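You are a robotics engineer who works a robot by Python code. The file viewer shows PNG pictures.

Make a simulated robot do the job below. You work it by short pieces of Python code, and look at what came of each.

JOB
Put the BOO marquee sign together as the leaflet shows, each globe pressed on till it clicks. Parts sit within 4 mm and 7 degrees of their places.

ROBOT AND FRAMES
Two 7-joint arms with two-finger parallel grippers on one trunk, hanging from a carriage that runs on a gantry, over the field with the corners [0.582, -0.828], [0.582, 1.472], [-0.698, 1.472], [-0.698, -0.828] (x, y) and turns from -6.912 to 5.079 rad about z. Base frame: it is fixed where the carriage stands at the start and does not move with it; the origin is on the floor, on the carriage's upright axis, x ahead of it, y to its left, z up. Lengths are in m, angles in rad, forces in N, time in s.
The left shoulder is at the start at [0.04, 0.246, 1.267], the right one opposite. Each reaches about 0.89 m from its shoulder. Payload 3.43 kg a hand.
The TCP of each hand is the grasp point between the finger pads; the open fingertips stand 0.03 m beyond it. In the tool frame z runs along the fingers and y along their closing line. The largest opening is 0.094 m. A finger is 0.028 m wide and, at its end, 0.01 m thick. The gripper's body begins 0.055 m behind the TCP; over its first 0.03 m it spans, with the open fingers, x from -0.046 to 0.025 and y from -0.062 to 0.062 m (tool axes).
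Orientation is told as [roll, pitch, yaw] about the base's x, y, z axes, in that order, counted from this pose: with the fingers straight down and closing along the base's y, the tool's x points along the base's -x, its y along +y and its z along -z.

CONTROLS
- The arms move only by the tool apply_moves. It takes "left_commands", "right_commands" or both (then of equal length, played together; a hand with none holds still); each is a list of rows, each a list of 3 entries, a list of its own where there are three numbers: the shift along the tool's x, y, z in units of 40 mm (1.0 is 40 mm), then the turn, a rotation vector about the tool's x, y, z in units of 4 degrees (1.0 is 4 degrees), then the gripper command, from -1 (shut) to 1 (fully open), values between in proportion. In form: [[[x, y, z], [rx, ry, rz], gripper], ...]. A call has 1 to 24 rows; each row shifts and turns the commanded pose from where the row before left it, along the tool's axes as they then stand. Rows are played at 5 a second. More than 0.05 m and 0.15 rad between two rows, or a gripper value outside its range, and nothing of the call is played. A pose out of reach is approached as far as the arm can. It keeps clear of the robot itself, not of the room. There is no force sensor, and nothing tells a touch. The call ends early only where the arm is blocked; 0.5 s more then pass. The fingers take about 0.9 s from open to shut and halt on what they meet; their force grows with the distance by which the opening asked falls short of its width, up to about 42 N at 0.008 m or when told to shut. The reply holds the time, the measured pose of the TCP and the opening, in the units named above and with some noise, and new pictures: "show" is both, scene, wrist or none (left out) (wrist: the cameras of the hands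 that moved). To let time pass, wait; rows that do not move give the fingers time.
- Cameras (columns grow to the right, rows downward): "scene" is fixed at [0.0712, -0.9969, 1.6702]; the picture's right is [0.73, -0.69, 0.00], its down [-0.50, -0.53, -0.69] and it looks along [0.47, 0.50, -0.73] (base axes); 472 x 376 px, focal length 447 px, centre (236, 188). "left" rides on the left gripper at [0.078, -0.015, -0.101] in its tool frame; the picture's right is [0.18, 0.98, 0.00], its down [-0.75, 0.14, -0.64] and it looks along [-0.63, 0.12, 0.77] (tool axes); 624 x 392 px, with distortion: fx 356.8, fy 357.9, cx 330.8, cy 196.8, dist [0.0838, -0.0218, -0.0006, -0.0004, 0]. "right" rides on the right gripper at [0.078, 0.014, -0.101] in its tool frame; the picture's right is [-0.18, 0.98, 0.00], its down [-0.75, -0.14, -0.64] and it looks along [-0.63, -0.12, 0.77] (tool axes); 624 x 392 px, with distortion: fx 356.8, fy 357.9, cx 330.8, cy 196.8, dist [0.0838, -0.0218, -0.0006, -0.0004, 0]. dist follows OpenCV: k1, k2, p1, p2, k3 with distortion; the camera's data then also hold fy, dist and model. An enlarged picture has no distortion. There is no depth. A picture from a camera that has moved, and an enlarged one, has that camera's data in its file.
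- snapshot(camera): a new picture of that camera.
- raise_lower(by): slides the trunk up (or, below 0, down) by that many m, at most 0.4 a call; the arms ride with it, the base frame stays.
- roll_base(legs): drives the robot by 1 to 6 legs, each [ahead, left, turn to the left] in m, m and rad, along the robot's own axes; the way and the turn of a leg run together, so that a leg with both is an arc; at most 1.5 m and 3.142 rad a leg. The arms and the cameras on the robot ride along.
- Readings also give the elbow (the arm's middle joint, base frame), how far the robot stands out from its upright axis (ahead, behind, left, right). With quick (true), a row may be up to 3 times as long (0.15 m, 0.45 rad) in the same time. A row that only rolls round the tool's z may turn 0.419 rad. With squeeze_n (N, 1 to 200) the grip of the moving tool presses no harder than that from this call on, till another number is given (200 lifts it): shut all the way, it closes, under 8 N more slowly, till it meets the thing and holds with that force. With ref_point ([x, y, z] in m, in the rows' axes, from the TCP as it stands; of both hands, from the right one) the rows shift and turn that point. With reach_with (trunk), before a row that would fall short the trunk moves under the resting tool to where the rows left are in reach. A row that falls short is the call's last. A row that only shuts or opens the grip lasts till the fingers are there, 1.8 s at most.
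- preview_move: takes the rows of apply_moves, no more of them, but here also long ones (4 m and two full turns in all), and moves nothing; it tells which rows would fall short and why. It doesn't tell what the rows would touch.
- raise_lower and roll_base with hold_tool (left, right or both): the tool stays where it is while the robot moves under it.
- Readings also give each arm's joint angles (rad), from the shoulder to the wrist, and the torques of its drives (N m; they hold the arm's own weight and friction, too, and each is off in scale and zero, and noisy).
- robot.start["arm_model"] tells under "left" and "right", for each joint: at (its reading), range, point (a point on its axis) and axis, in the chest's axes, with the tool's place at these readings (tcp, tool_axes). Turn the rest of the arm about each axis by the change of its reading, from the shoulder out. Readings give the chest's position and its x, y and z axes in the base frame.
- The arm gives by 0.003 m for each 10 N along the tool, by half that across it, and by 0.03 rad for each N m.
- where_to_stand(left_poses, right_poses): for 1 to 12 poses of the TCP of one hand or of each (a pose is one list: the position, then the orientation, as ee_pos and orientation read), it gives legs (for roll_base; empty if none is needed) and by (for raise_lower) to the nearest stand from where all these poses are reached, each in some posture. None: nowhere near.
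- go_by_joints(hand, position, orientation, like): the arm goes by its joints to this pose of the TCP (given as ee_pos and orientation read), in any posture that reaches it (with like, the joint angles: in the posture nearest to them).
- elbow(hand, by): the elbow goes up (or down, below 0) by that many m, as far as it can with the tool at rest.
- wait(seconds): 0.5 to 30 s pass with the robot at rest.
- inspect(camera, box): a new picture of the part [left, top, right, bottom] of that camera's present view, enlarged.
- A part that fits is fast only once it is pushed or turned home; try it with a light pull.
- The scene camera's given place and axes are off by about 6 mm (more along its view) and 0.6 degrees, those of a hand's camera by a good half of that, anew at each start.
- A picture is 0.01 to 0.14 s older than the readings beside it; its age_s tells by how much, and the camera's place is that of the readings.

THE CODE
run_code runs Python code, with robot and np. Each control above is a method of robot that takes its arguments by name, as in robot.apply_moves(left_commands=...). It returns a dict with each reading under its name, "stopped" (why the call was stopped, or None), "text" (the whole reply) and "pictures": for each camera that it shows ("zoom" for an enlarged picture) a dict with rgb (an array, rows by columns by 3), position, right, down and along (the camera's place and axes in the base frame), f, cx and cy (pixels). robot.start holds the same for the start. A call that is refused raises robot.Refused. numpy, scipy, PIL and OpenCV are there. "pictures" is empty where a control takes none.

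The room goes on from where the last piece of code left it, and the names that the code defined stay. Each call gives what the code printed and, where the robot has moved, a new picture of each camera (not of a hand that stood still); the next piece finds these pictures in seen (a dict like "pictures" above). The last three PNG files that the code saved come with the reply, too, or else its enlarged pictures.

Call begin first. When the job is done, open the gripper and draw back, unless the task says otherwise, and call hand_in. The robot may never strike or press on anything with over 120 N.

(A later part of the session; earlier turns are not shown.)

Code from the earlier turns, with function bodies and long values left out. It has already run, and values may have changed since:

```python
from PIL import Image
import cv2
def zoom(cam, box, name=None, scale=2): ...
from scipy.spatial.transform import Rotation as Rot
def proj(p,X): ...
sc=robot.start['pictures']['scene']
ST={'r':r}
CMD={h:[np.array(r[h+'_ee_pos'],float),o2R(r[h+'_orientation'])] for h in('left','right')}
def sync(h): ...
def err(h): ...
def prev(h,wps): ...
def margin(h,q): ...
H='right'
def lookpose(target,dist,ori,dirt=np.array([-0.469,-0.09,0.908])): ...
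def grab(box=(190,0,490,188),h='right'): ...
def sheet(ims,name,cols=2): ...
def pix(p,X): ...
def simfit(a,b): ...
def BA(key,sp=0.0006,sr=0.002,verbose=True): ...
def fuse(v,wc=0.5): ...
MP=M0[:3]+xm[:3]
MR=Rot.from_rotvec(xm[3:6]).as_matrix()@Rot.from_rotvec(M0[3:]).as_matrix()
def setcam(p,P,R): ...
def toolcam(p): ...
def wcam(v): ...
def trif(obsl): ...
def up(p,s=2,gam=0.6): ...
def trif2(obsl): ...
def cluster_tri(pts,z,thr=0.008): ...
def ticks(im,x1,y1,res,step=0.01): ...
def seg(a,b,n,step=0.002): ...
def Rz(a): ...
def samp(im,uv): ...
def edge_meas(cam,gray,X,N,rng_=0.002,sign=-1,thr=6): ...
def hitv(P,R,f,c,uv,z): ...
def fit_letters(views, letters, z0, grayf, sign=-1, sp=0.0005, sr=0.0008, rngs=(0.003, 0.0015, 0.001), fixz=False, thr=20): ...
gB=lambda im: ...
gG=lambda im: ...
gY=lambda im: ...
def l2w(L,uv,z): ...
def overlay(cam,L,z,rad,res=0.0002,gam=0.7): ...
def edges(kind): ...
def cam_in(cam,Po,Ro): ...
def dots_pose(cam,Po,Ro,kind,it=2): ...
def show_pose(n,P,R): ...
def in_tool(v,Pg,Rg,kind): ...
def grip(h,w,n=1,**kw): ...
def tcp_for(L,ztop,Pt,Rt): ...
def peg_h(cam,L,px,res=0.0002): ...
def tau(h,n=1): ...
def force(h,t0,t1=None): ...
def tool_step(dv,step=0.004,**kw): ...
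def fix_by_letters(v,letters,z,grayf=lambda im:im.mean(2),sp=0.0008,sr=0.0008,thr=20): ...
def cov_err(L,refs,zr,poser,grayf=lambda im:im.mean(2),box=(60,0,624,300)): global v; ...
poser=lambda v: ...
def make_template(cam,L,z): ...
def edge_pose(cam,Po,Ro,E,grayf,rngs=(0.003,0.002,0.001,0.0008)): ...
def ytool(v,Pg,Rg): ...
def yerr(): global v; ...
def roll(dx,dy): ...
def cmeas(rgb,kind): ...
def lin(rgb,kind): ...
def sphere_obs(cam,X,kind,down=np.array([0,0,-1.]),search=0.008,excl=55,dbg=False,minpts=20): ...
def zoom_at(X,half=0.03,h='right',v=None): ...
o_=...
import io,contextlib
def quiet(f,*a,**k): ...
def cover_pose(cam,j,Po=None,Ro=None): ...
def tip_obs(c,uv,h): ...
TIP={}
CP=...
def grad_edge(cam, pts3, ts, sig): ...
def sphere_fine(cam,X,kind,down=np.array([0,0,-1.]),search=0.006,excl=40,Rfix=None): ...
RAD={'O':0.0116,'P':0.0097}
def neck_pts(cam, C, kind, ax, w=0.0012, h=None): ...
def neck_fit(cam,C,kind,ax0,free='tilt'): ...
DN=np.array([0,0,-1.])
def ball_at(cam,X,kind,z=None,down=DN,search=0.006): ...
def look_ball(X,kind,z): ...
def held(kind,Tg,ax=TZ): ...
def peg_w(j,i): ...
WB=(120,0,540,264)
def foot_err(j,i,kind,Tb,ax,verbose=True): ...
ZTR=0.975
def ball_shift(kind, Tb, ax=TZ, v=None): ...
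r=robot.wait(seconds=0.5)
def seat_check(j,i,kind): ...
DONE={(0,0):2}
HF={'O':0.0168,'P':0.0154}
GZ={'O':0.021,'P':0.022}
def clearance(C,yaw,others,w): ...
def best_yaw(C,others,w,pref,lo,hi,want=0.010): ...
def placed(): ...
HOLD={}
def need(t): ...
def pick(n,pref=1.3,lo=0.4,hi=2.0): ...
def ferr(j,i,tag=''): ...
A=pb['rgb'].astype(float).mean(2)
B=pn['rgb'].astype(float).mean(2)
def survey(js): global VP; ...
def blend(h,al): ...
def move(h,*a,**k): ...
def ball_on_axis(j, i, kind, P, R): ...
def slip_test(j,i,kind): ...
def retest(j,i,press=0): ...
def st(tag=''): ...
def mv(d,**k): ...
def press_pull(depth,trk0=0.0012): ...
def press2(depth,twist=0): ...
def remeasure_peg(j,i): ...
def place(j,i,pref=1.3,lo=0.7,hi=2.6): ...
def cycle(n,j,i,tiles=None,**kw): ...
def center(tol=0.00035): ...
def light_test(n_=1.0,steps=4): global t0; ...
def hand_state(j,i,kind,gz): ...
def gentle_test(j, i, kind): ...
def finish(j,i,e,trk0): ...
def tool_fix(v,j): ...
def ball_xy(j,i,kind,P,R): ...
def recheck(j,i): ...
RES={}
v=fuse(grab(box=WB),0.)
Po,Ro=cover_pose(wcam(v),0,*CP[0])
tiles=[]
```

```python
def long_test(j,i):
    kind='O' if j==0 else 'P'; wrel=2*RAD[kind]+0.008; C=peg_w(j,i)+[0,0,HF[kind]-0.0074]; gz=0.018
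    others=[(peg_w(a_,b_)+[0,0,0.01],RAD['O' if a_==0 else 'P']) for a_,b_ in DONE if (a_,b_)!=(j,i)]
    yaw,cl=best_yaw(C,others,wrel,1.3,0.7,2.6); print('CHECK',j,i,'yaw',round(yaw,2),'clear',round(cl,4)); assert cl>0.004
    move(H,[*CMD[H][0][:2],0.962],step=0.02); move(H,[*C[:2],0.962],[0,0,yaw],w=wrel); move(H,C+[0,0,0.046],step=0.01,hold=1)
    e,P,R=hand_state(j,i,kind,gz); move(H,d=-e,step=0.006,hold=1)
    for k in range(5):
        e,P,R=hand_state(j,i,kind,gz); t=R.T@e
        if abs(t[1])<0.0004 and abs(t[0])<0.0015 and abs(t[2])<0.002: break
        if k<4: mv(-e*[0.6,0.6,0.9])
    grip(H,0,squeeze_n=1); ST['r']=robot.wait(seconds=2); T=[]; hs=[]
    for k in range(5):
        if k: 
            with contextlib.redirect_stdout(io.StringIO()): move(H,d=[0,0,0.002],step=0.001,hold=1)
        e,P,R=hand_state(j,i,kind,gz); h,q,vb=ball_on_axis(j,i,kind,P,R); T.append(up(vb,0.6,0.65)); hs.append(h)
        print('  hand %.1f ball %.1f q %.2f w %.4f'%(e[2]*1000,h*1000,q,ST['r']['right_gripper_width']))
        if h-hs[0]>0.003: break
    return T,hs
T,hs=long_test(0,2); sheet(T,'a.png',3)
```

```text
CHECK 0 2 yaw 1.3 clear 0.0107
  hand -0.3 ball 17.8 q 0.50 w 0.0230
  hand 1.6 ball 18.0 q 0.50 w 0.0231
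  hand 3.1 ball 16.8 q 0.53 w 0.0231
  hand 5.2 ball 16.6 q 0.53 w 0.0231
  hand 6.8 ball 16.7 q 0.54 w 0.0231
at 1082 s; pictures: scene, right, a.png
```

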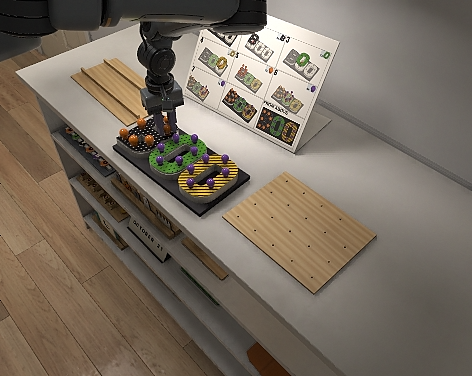

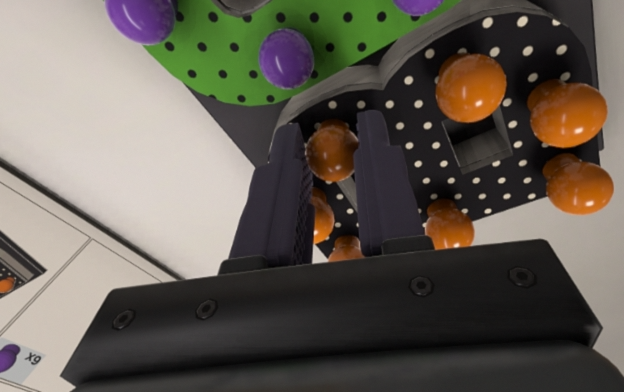

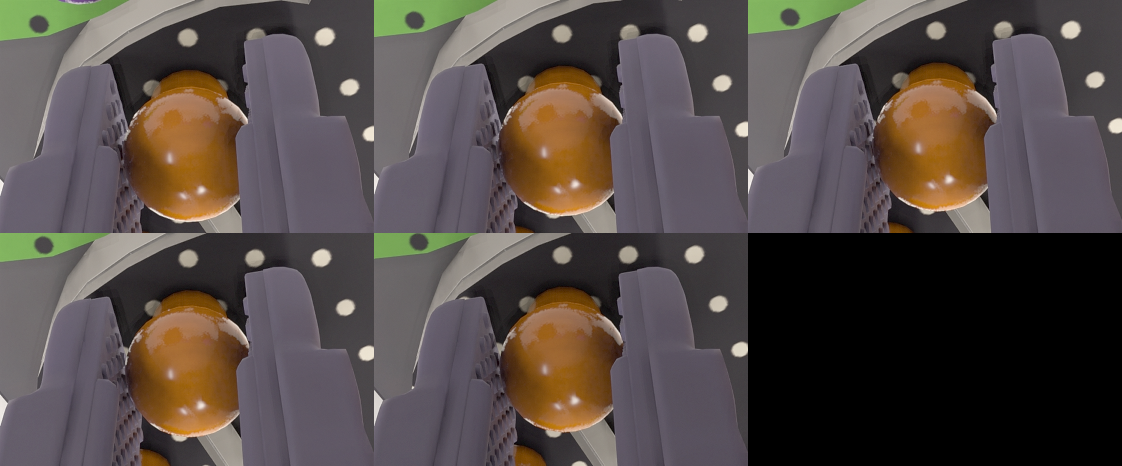

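```python
grip(H,0.031,squeeze_n=20); ST['r']=robot.wait(seconds=0.5)
move(H,d=[0,0,0.025],step=0.007); move(H,[*CMD[H][0][:2],1.03],step=0.02)
lp=lookpose((0.55,-0.28,0.89),0.40,(0,0.25,0.25)); need(prev(H,[(lp,(0,0.25,0.25))])); move(H,lp,(0,0.25,0.25),w=0.094,hold=2)
vf=fuse(grab(box=(110,0,560,250)),0.)
for j in range(3): show_pose('cover %d'%j,*cover_pose(wcam(vf),j,*CP[j]))
Image.fromarray(cv2.rotate(up(vf,2,0.8),cv2.ROTATE_180)).save('a.png')
move(H,[0.55,-0.40,1.13],[0,0,0.8])
r=robot.roll_base(legs=[[-0.30,0.30,0]]); ST['r']=r; sync('left'); sync('right'); print(r['stopped'],r['right_ee_pos'],r['left_ee_pos'],r['right_gripper_width'],r['left_gripper_width'])
ST['r']=robot.wait(seconds=2)
zoom('scene',[105,98,260,222],'b.png')
s1=robot.snapshot(camera='scene')['pictures']['scene']['rgb']
A=sc['rgb'].astype(float).mean(2); B=s1.astype(float).mean(2)
Image.fromarray(cv2.resize(np.dstack([A,B,B]).astype(np.uint8),None,fx=2.5,fy=2.5,interpolation=cv2.INTER_CUBIC)).save('c.png')
```

```text
Traceback (most recent call last):
  File "code87", line 3, in <module>
    lp=lookpose((0.55,-0.28,0.89),0.40,(0,0.25,0.25)); need(prev(H,[(lp,(0,0.25,0.25))])); move(H,lp,(0,0.25,0.25),w=0.094,hold=2)
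                                                       ~~~~^^^^^^^^^^^^^^^^^^^^^^^^^^^^^^
  File "code60", line 16, in need
    if not t.startswith('every'): raise RuntimeError(t)
                                  ^^^^^^^^^^^^^^^^^^^^^
RuntimeError: right hand would fall short: row 1 (row 1: joint 5, 7 at its end (1 is at the shoulder); short by 0.011 m and 0.07 rad; the last pose is in reach with the trunk moved by -0.05 m; with reach_with the robot looks for a place from which the rows are in reach)
at 1086 s; pictures: scene, right
```

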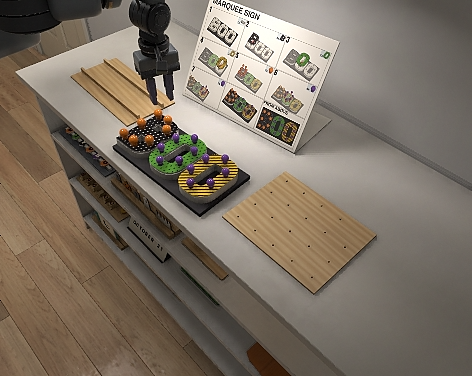

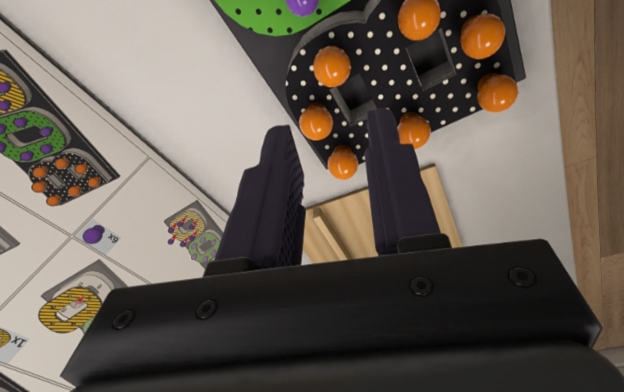

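```python
o_=(0,0,0.6); lp=lookpose((0.55,-0.29,0.89),0.38,o_); need(prev(H,[(lp,o_)])); move(H,lp,o_,w=0.094,hold=2)
vf=fuse(grab(box=(110,0,560,250)),0.)
Image.fromarray(cv2.rotate(up(vf,2,0.8),cv2.ROTATE_180)).save('a.png')
need(prev(H,[([0.55,-0.45,1.12],[0,0,0.8])])); move(H,[0.55,-0.45,1.12],[0,0,0.8])
r=robot.roll_base(legs=[[-0.35,0.30,0]]); ST['r']=r; sync('left'); sync('right'); print(r['stopped'],r['right_ee_pos'],r['left_ee_pos'],r['right_gripper_width'],r['left_gripper_width'])
ST['r']=robot.wait(seconds=2)
zoom('scene',[105,98,260,222],'b.png')
s1=robot.snapshot(camera='scene')['pictures']['scene']['rgb']
A=sc['rgb'].astype(float).mean(2); B=s1.astype(float).mean(2)
Image.fromarray(cv2.resize(np.dstack([A,B,B]).astype(np.uint8),None,fx=2.5,fy=2.5,interpolation=cv2.INTER_CUBIC)).save('c.png')
```

```text
Traceback (most recent call last):
  File "code88", line 1, in <module>
    o_=(0,0,0.6); lp=lookpose((0.55,-0.29,0.89),0.38,o_); need(prev(H,[(lp,o_)])); move(H,lp,o_,w=0.094,hold=2)
                                                          ~~~~^^^^^^^^^^^^^^^^^^^
  File "code60", line 16, in need
    if not t.startswith('every'): raise RuntimeError(t)
                                  ^^^^^^^^^^^^^^^^^^^^^
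RuntimeError: right hand would fall short: row 1 (row 1: joint 4, 5 at its end (1 is at the shoulder); short by 0.048 m and 0.175 rad; the last pose is in reach with the trunk moved by 0.1 m; with reach_with the robot looks for a place from which the rows are in reach)
at 1086 s; pictures: scene
```

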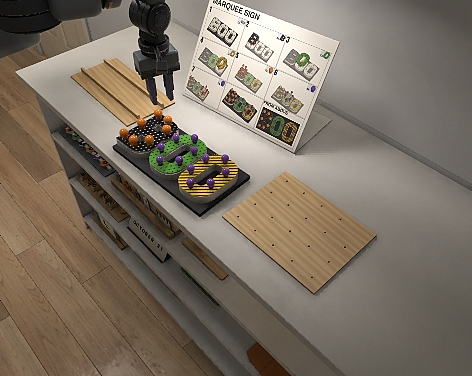

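```python
o_=[0,0,1.0]; need(prev(H,[([0.52,-0.33,1.02],o_)])); move(H,[0.52,-0.33,1.02],o_,w=0.094,hold=1)
r=robot.raise_lower(by=0.11); ST['r']=r; sync('left'); sync('right')
vf=grab(box=(110,0,560,250)); Image.fromarray(cv2.rotate(up(vf,2,0.8),cv2.ROTATE_180)).save('a.png')
r=robot.roll_base(legs=[[-0.33,0.25,0]]); ST['r']=r; sync('left'); sync('right'); print(r['stopped'],r['right_ee_pos'],r['left_ee_pos'],r['right_gripper_width'],r['left_gripper_width'])
ST['r']=robot.wait(seconds=2)
zoom('scene',[105,98,260,222],'b.png')
s1=robot.snapshot(camera='scene')['pictures']['scene']['rgb']
A=sc['rgb'].astype(float).mean(2); B=s1.astype(float).mean(2)
Image.fromarray(cv2.resize(np.dstack([A,B,B]).astype(np.uint8),None,fx=2.5,fy=2.5,interpolation=cv2.INTER_CUBIC)).save('c.png')
```

```text
None [0.1943, -0.0815, 1.1305] [0.152, 0.605, 1.2587] 0.0941 0.0941
at 1094 s; pictures: scene, right, left, a.png, b.png, c.png
```

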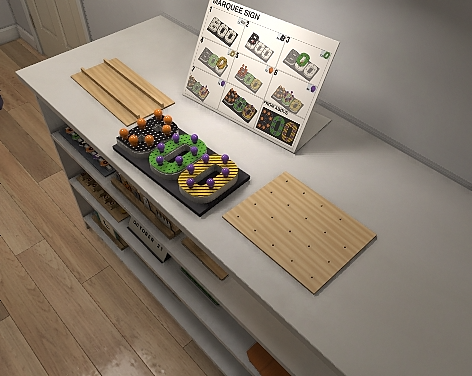

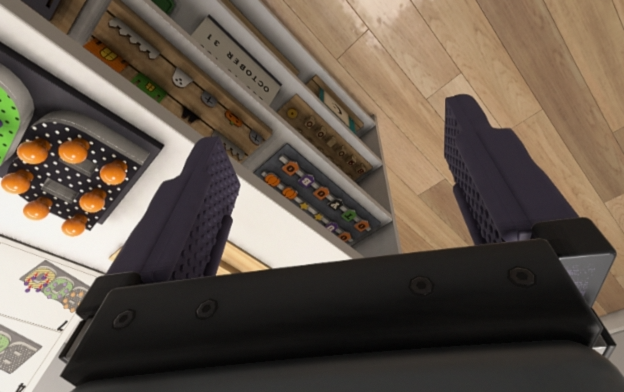

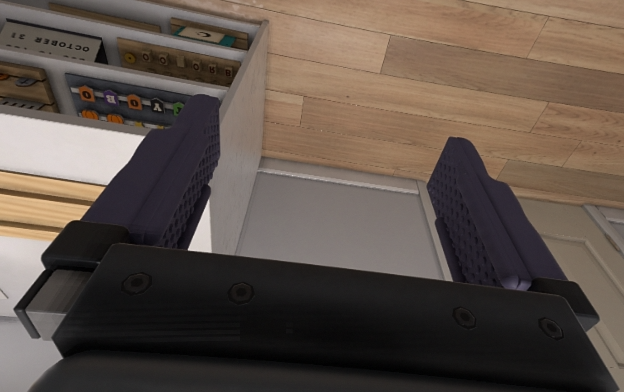

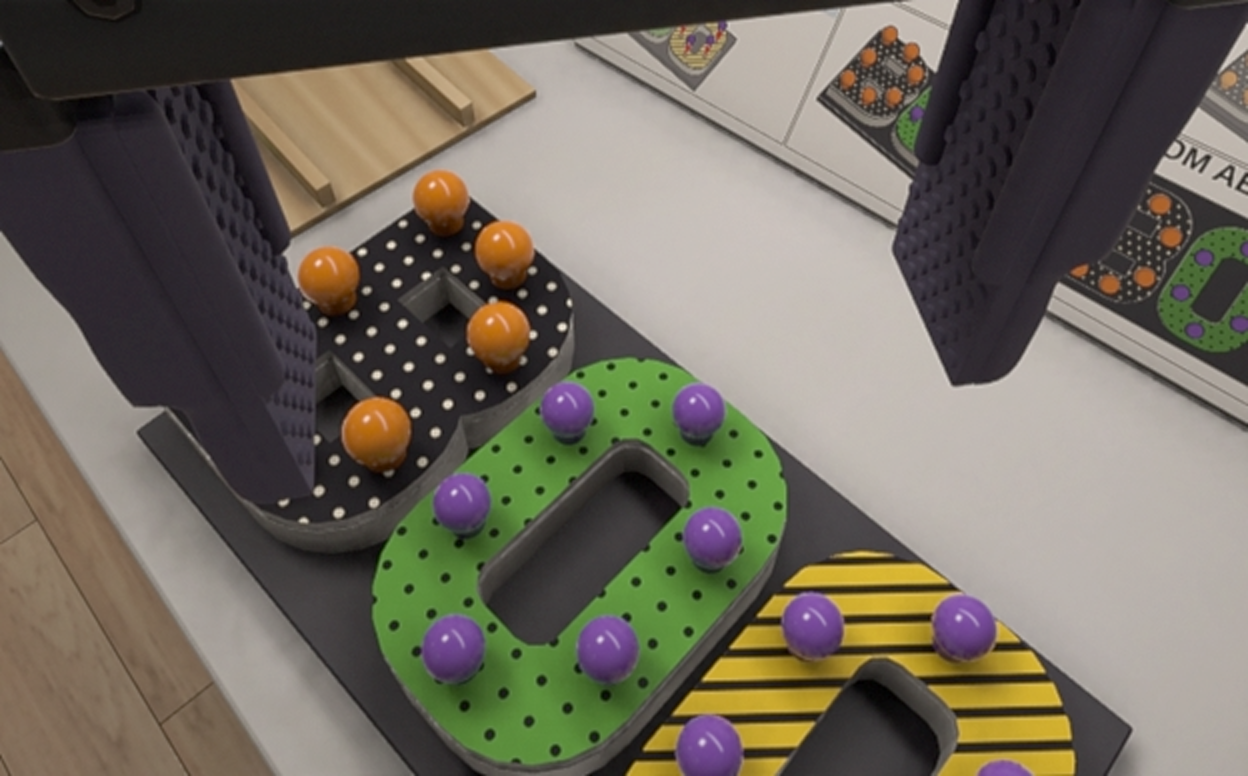

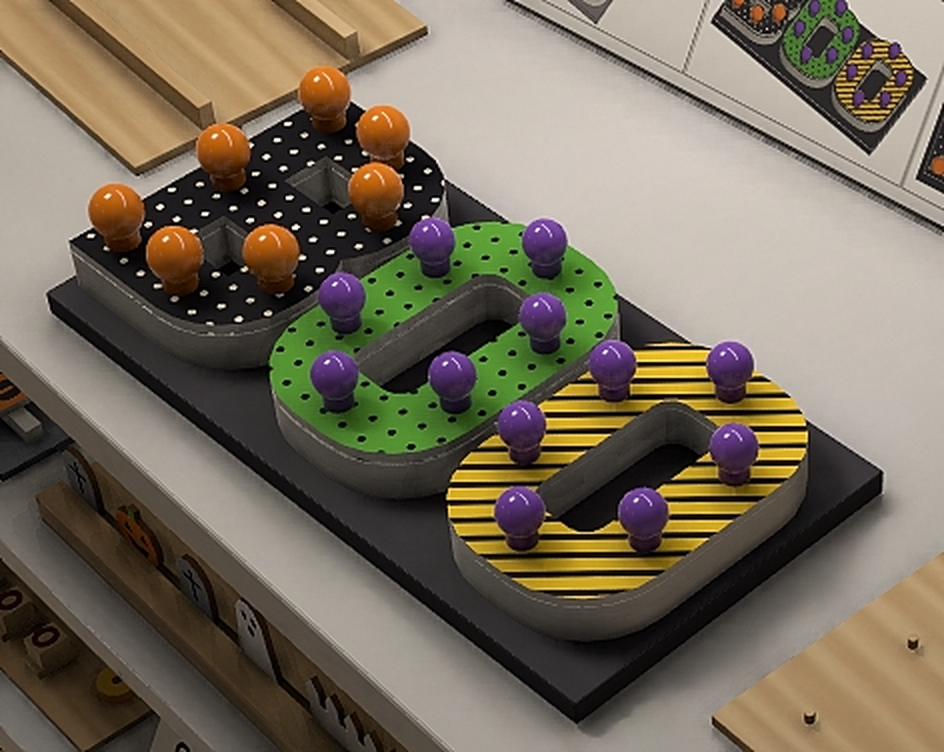

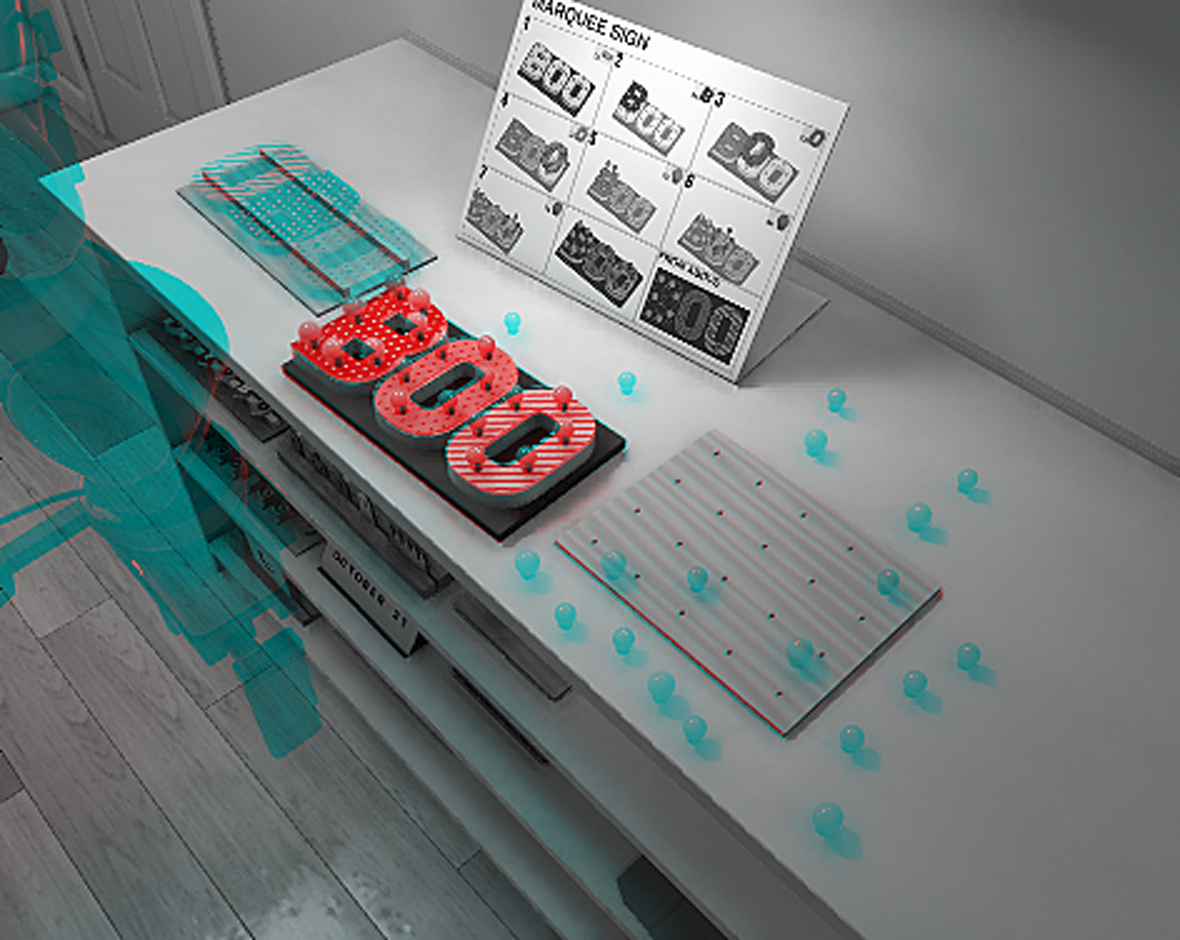

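Request:
hand_in()

```text
Handed in.
```

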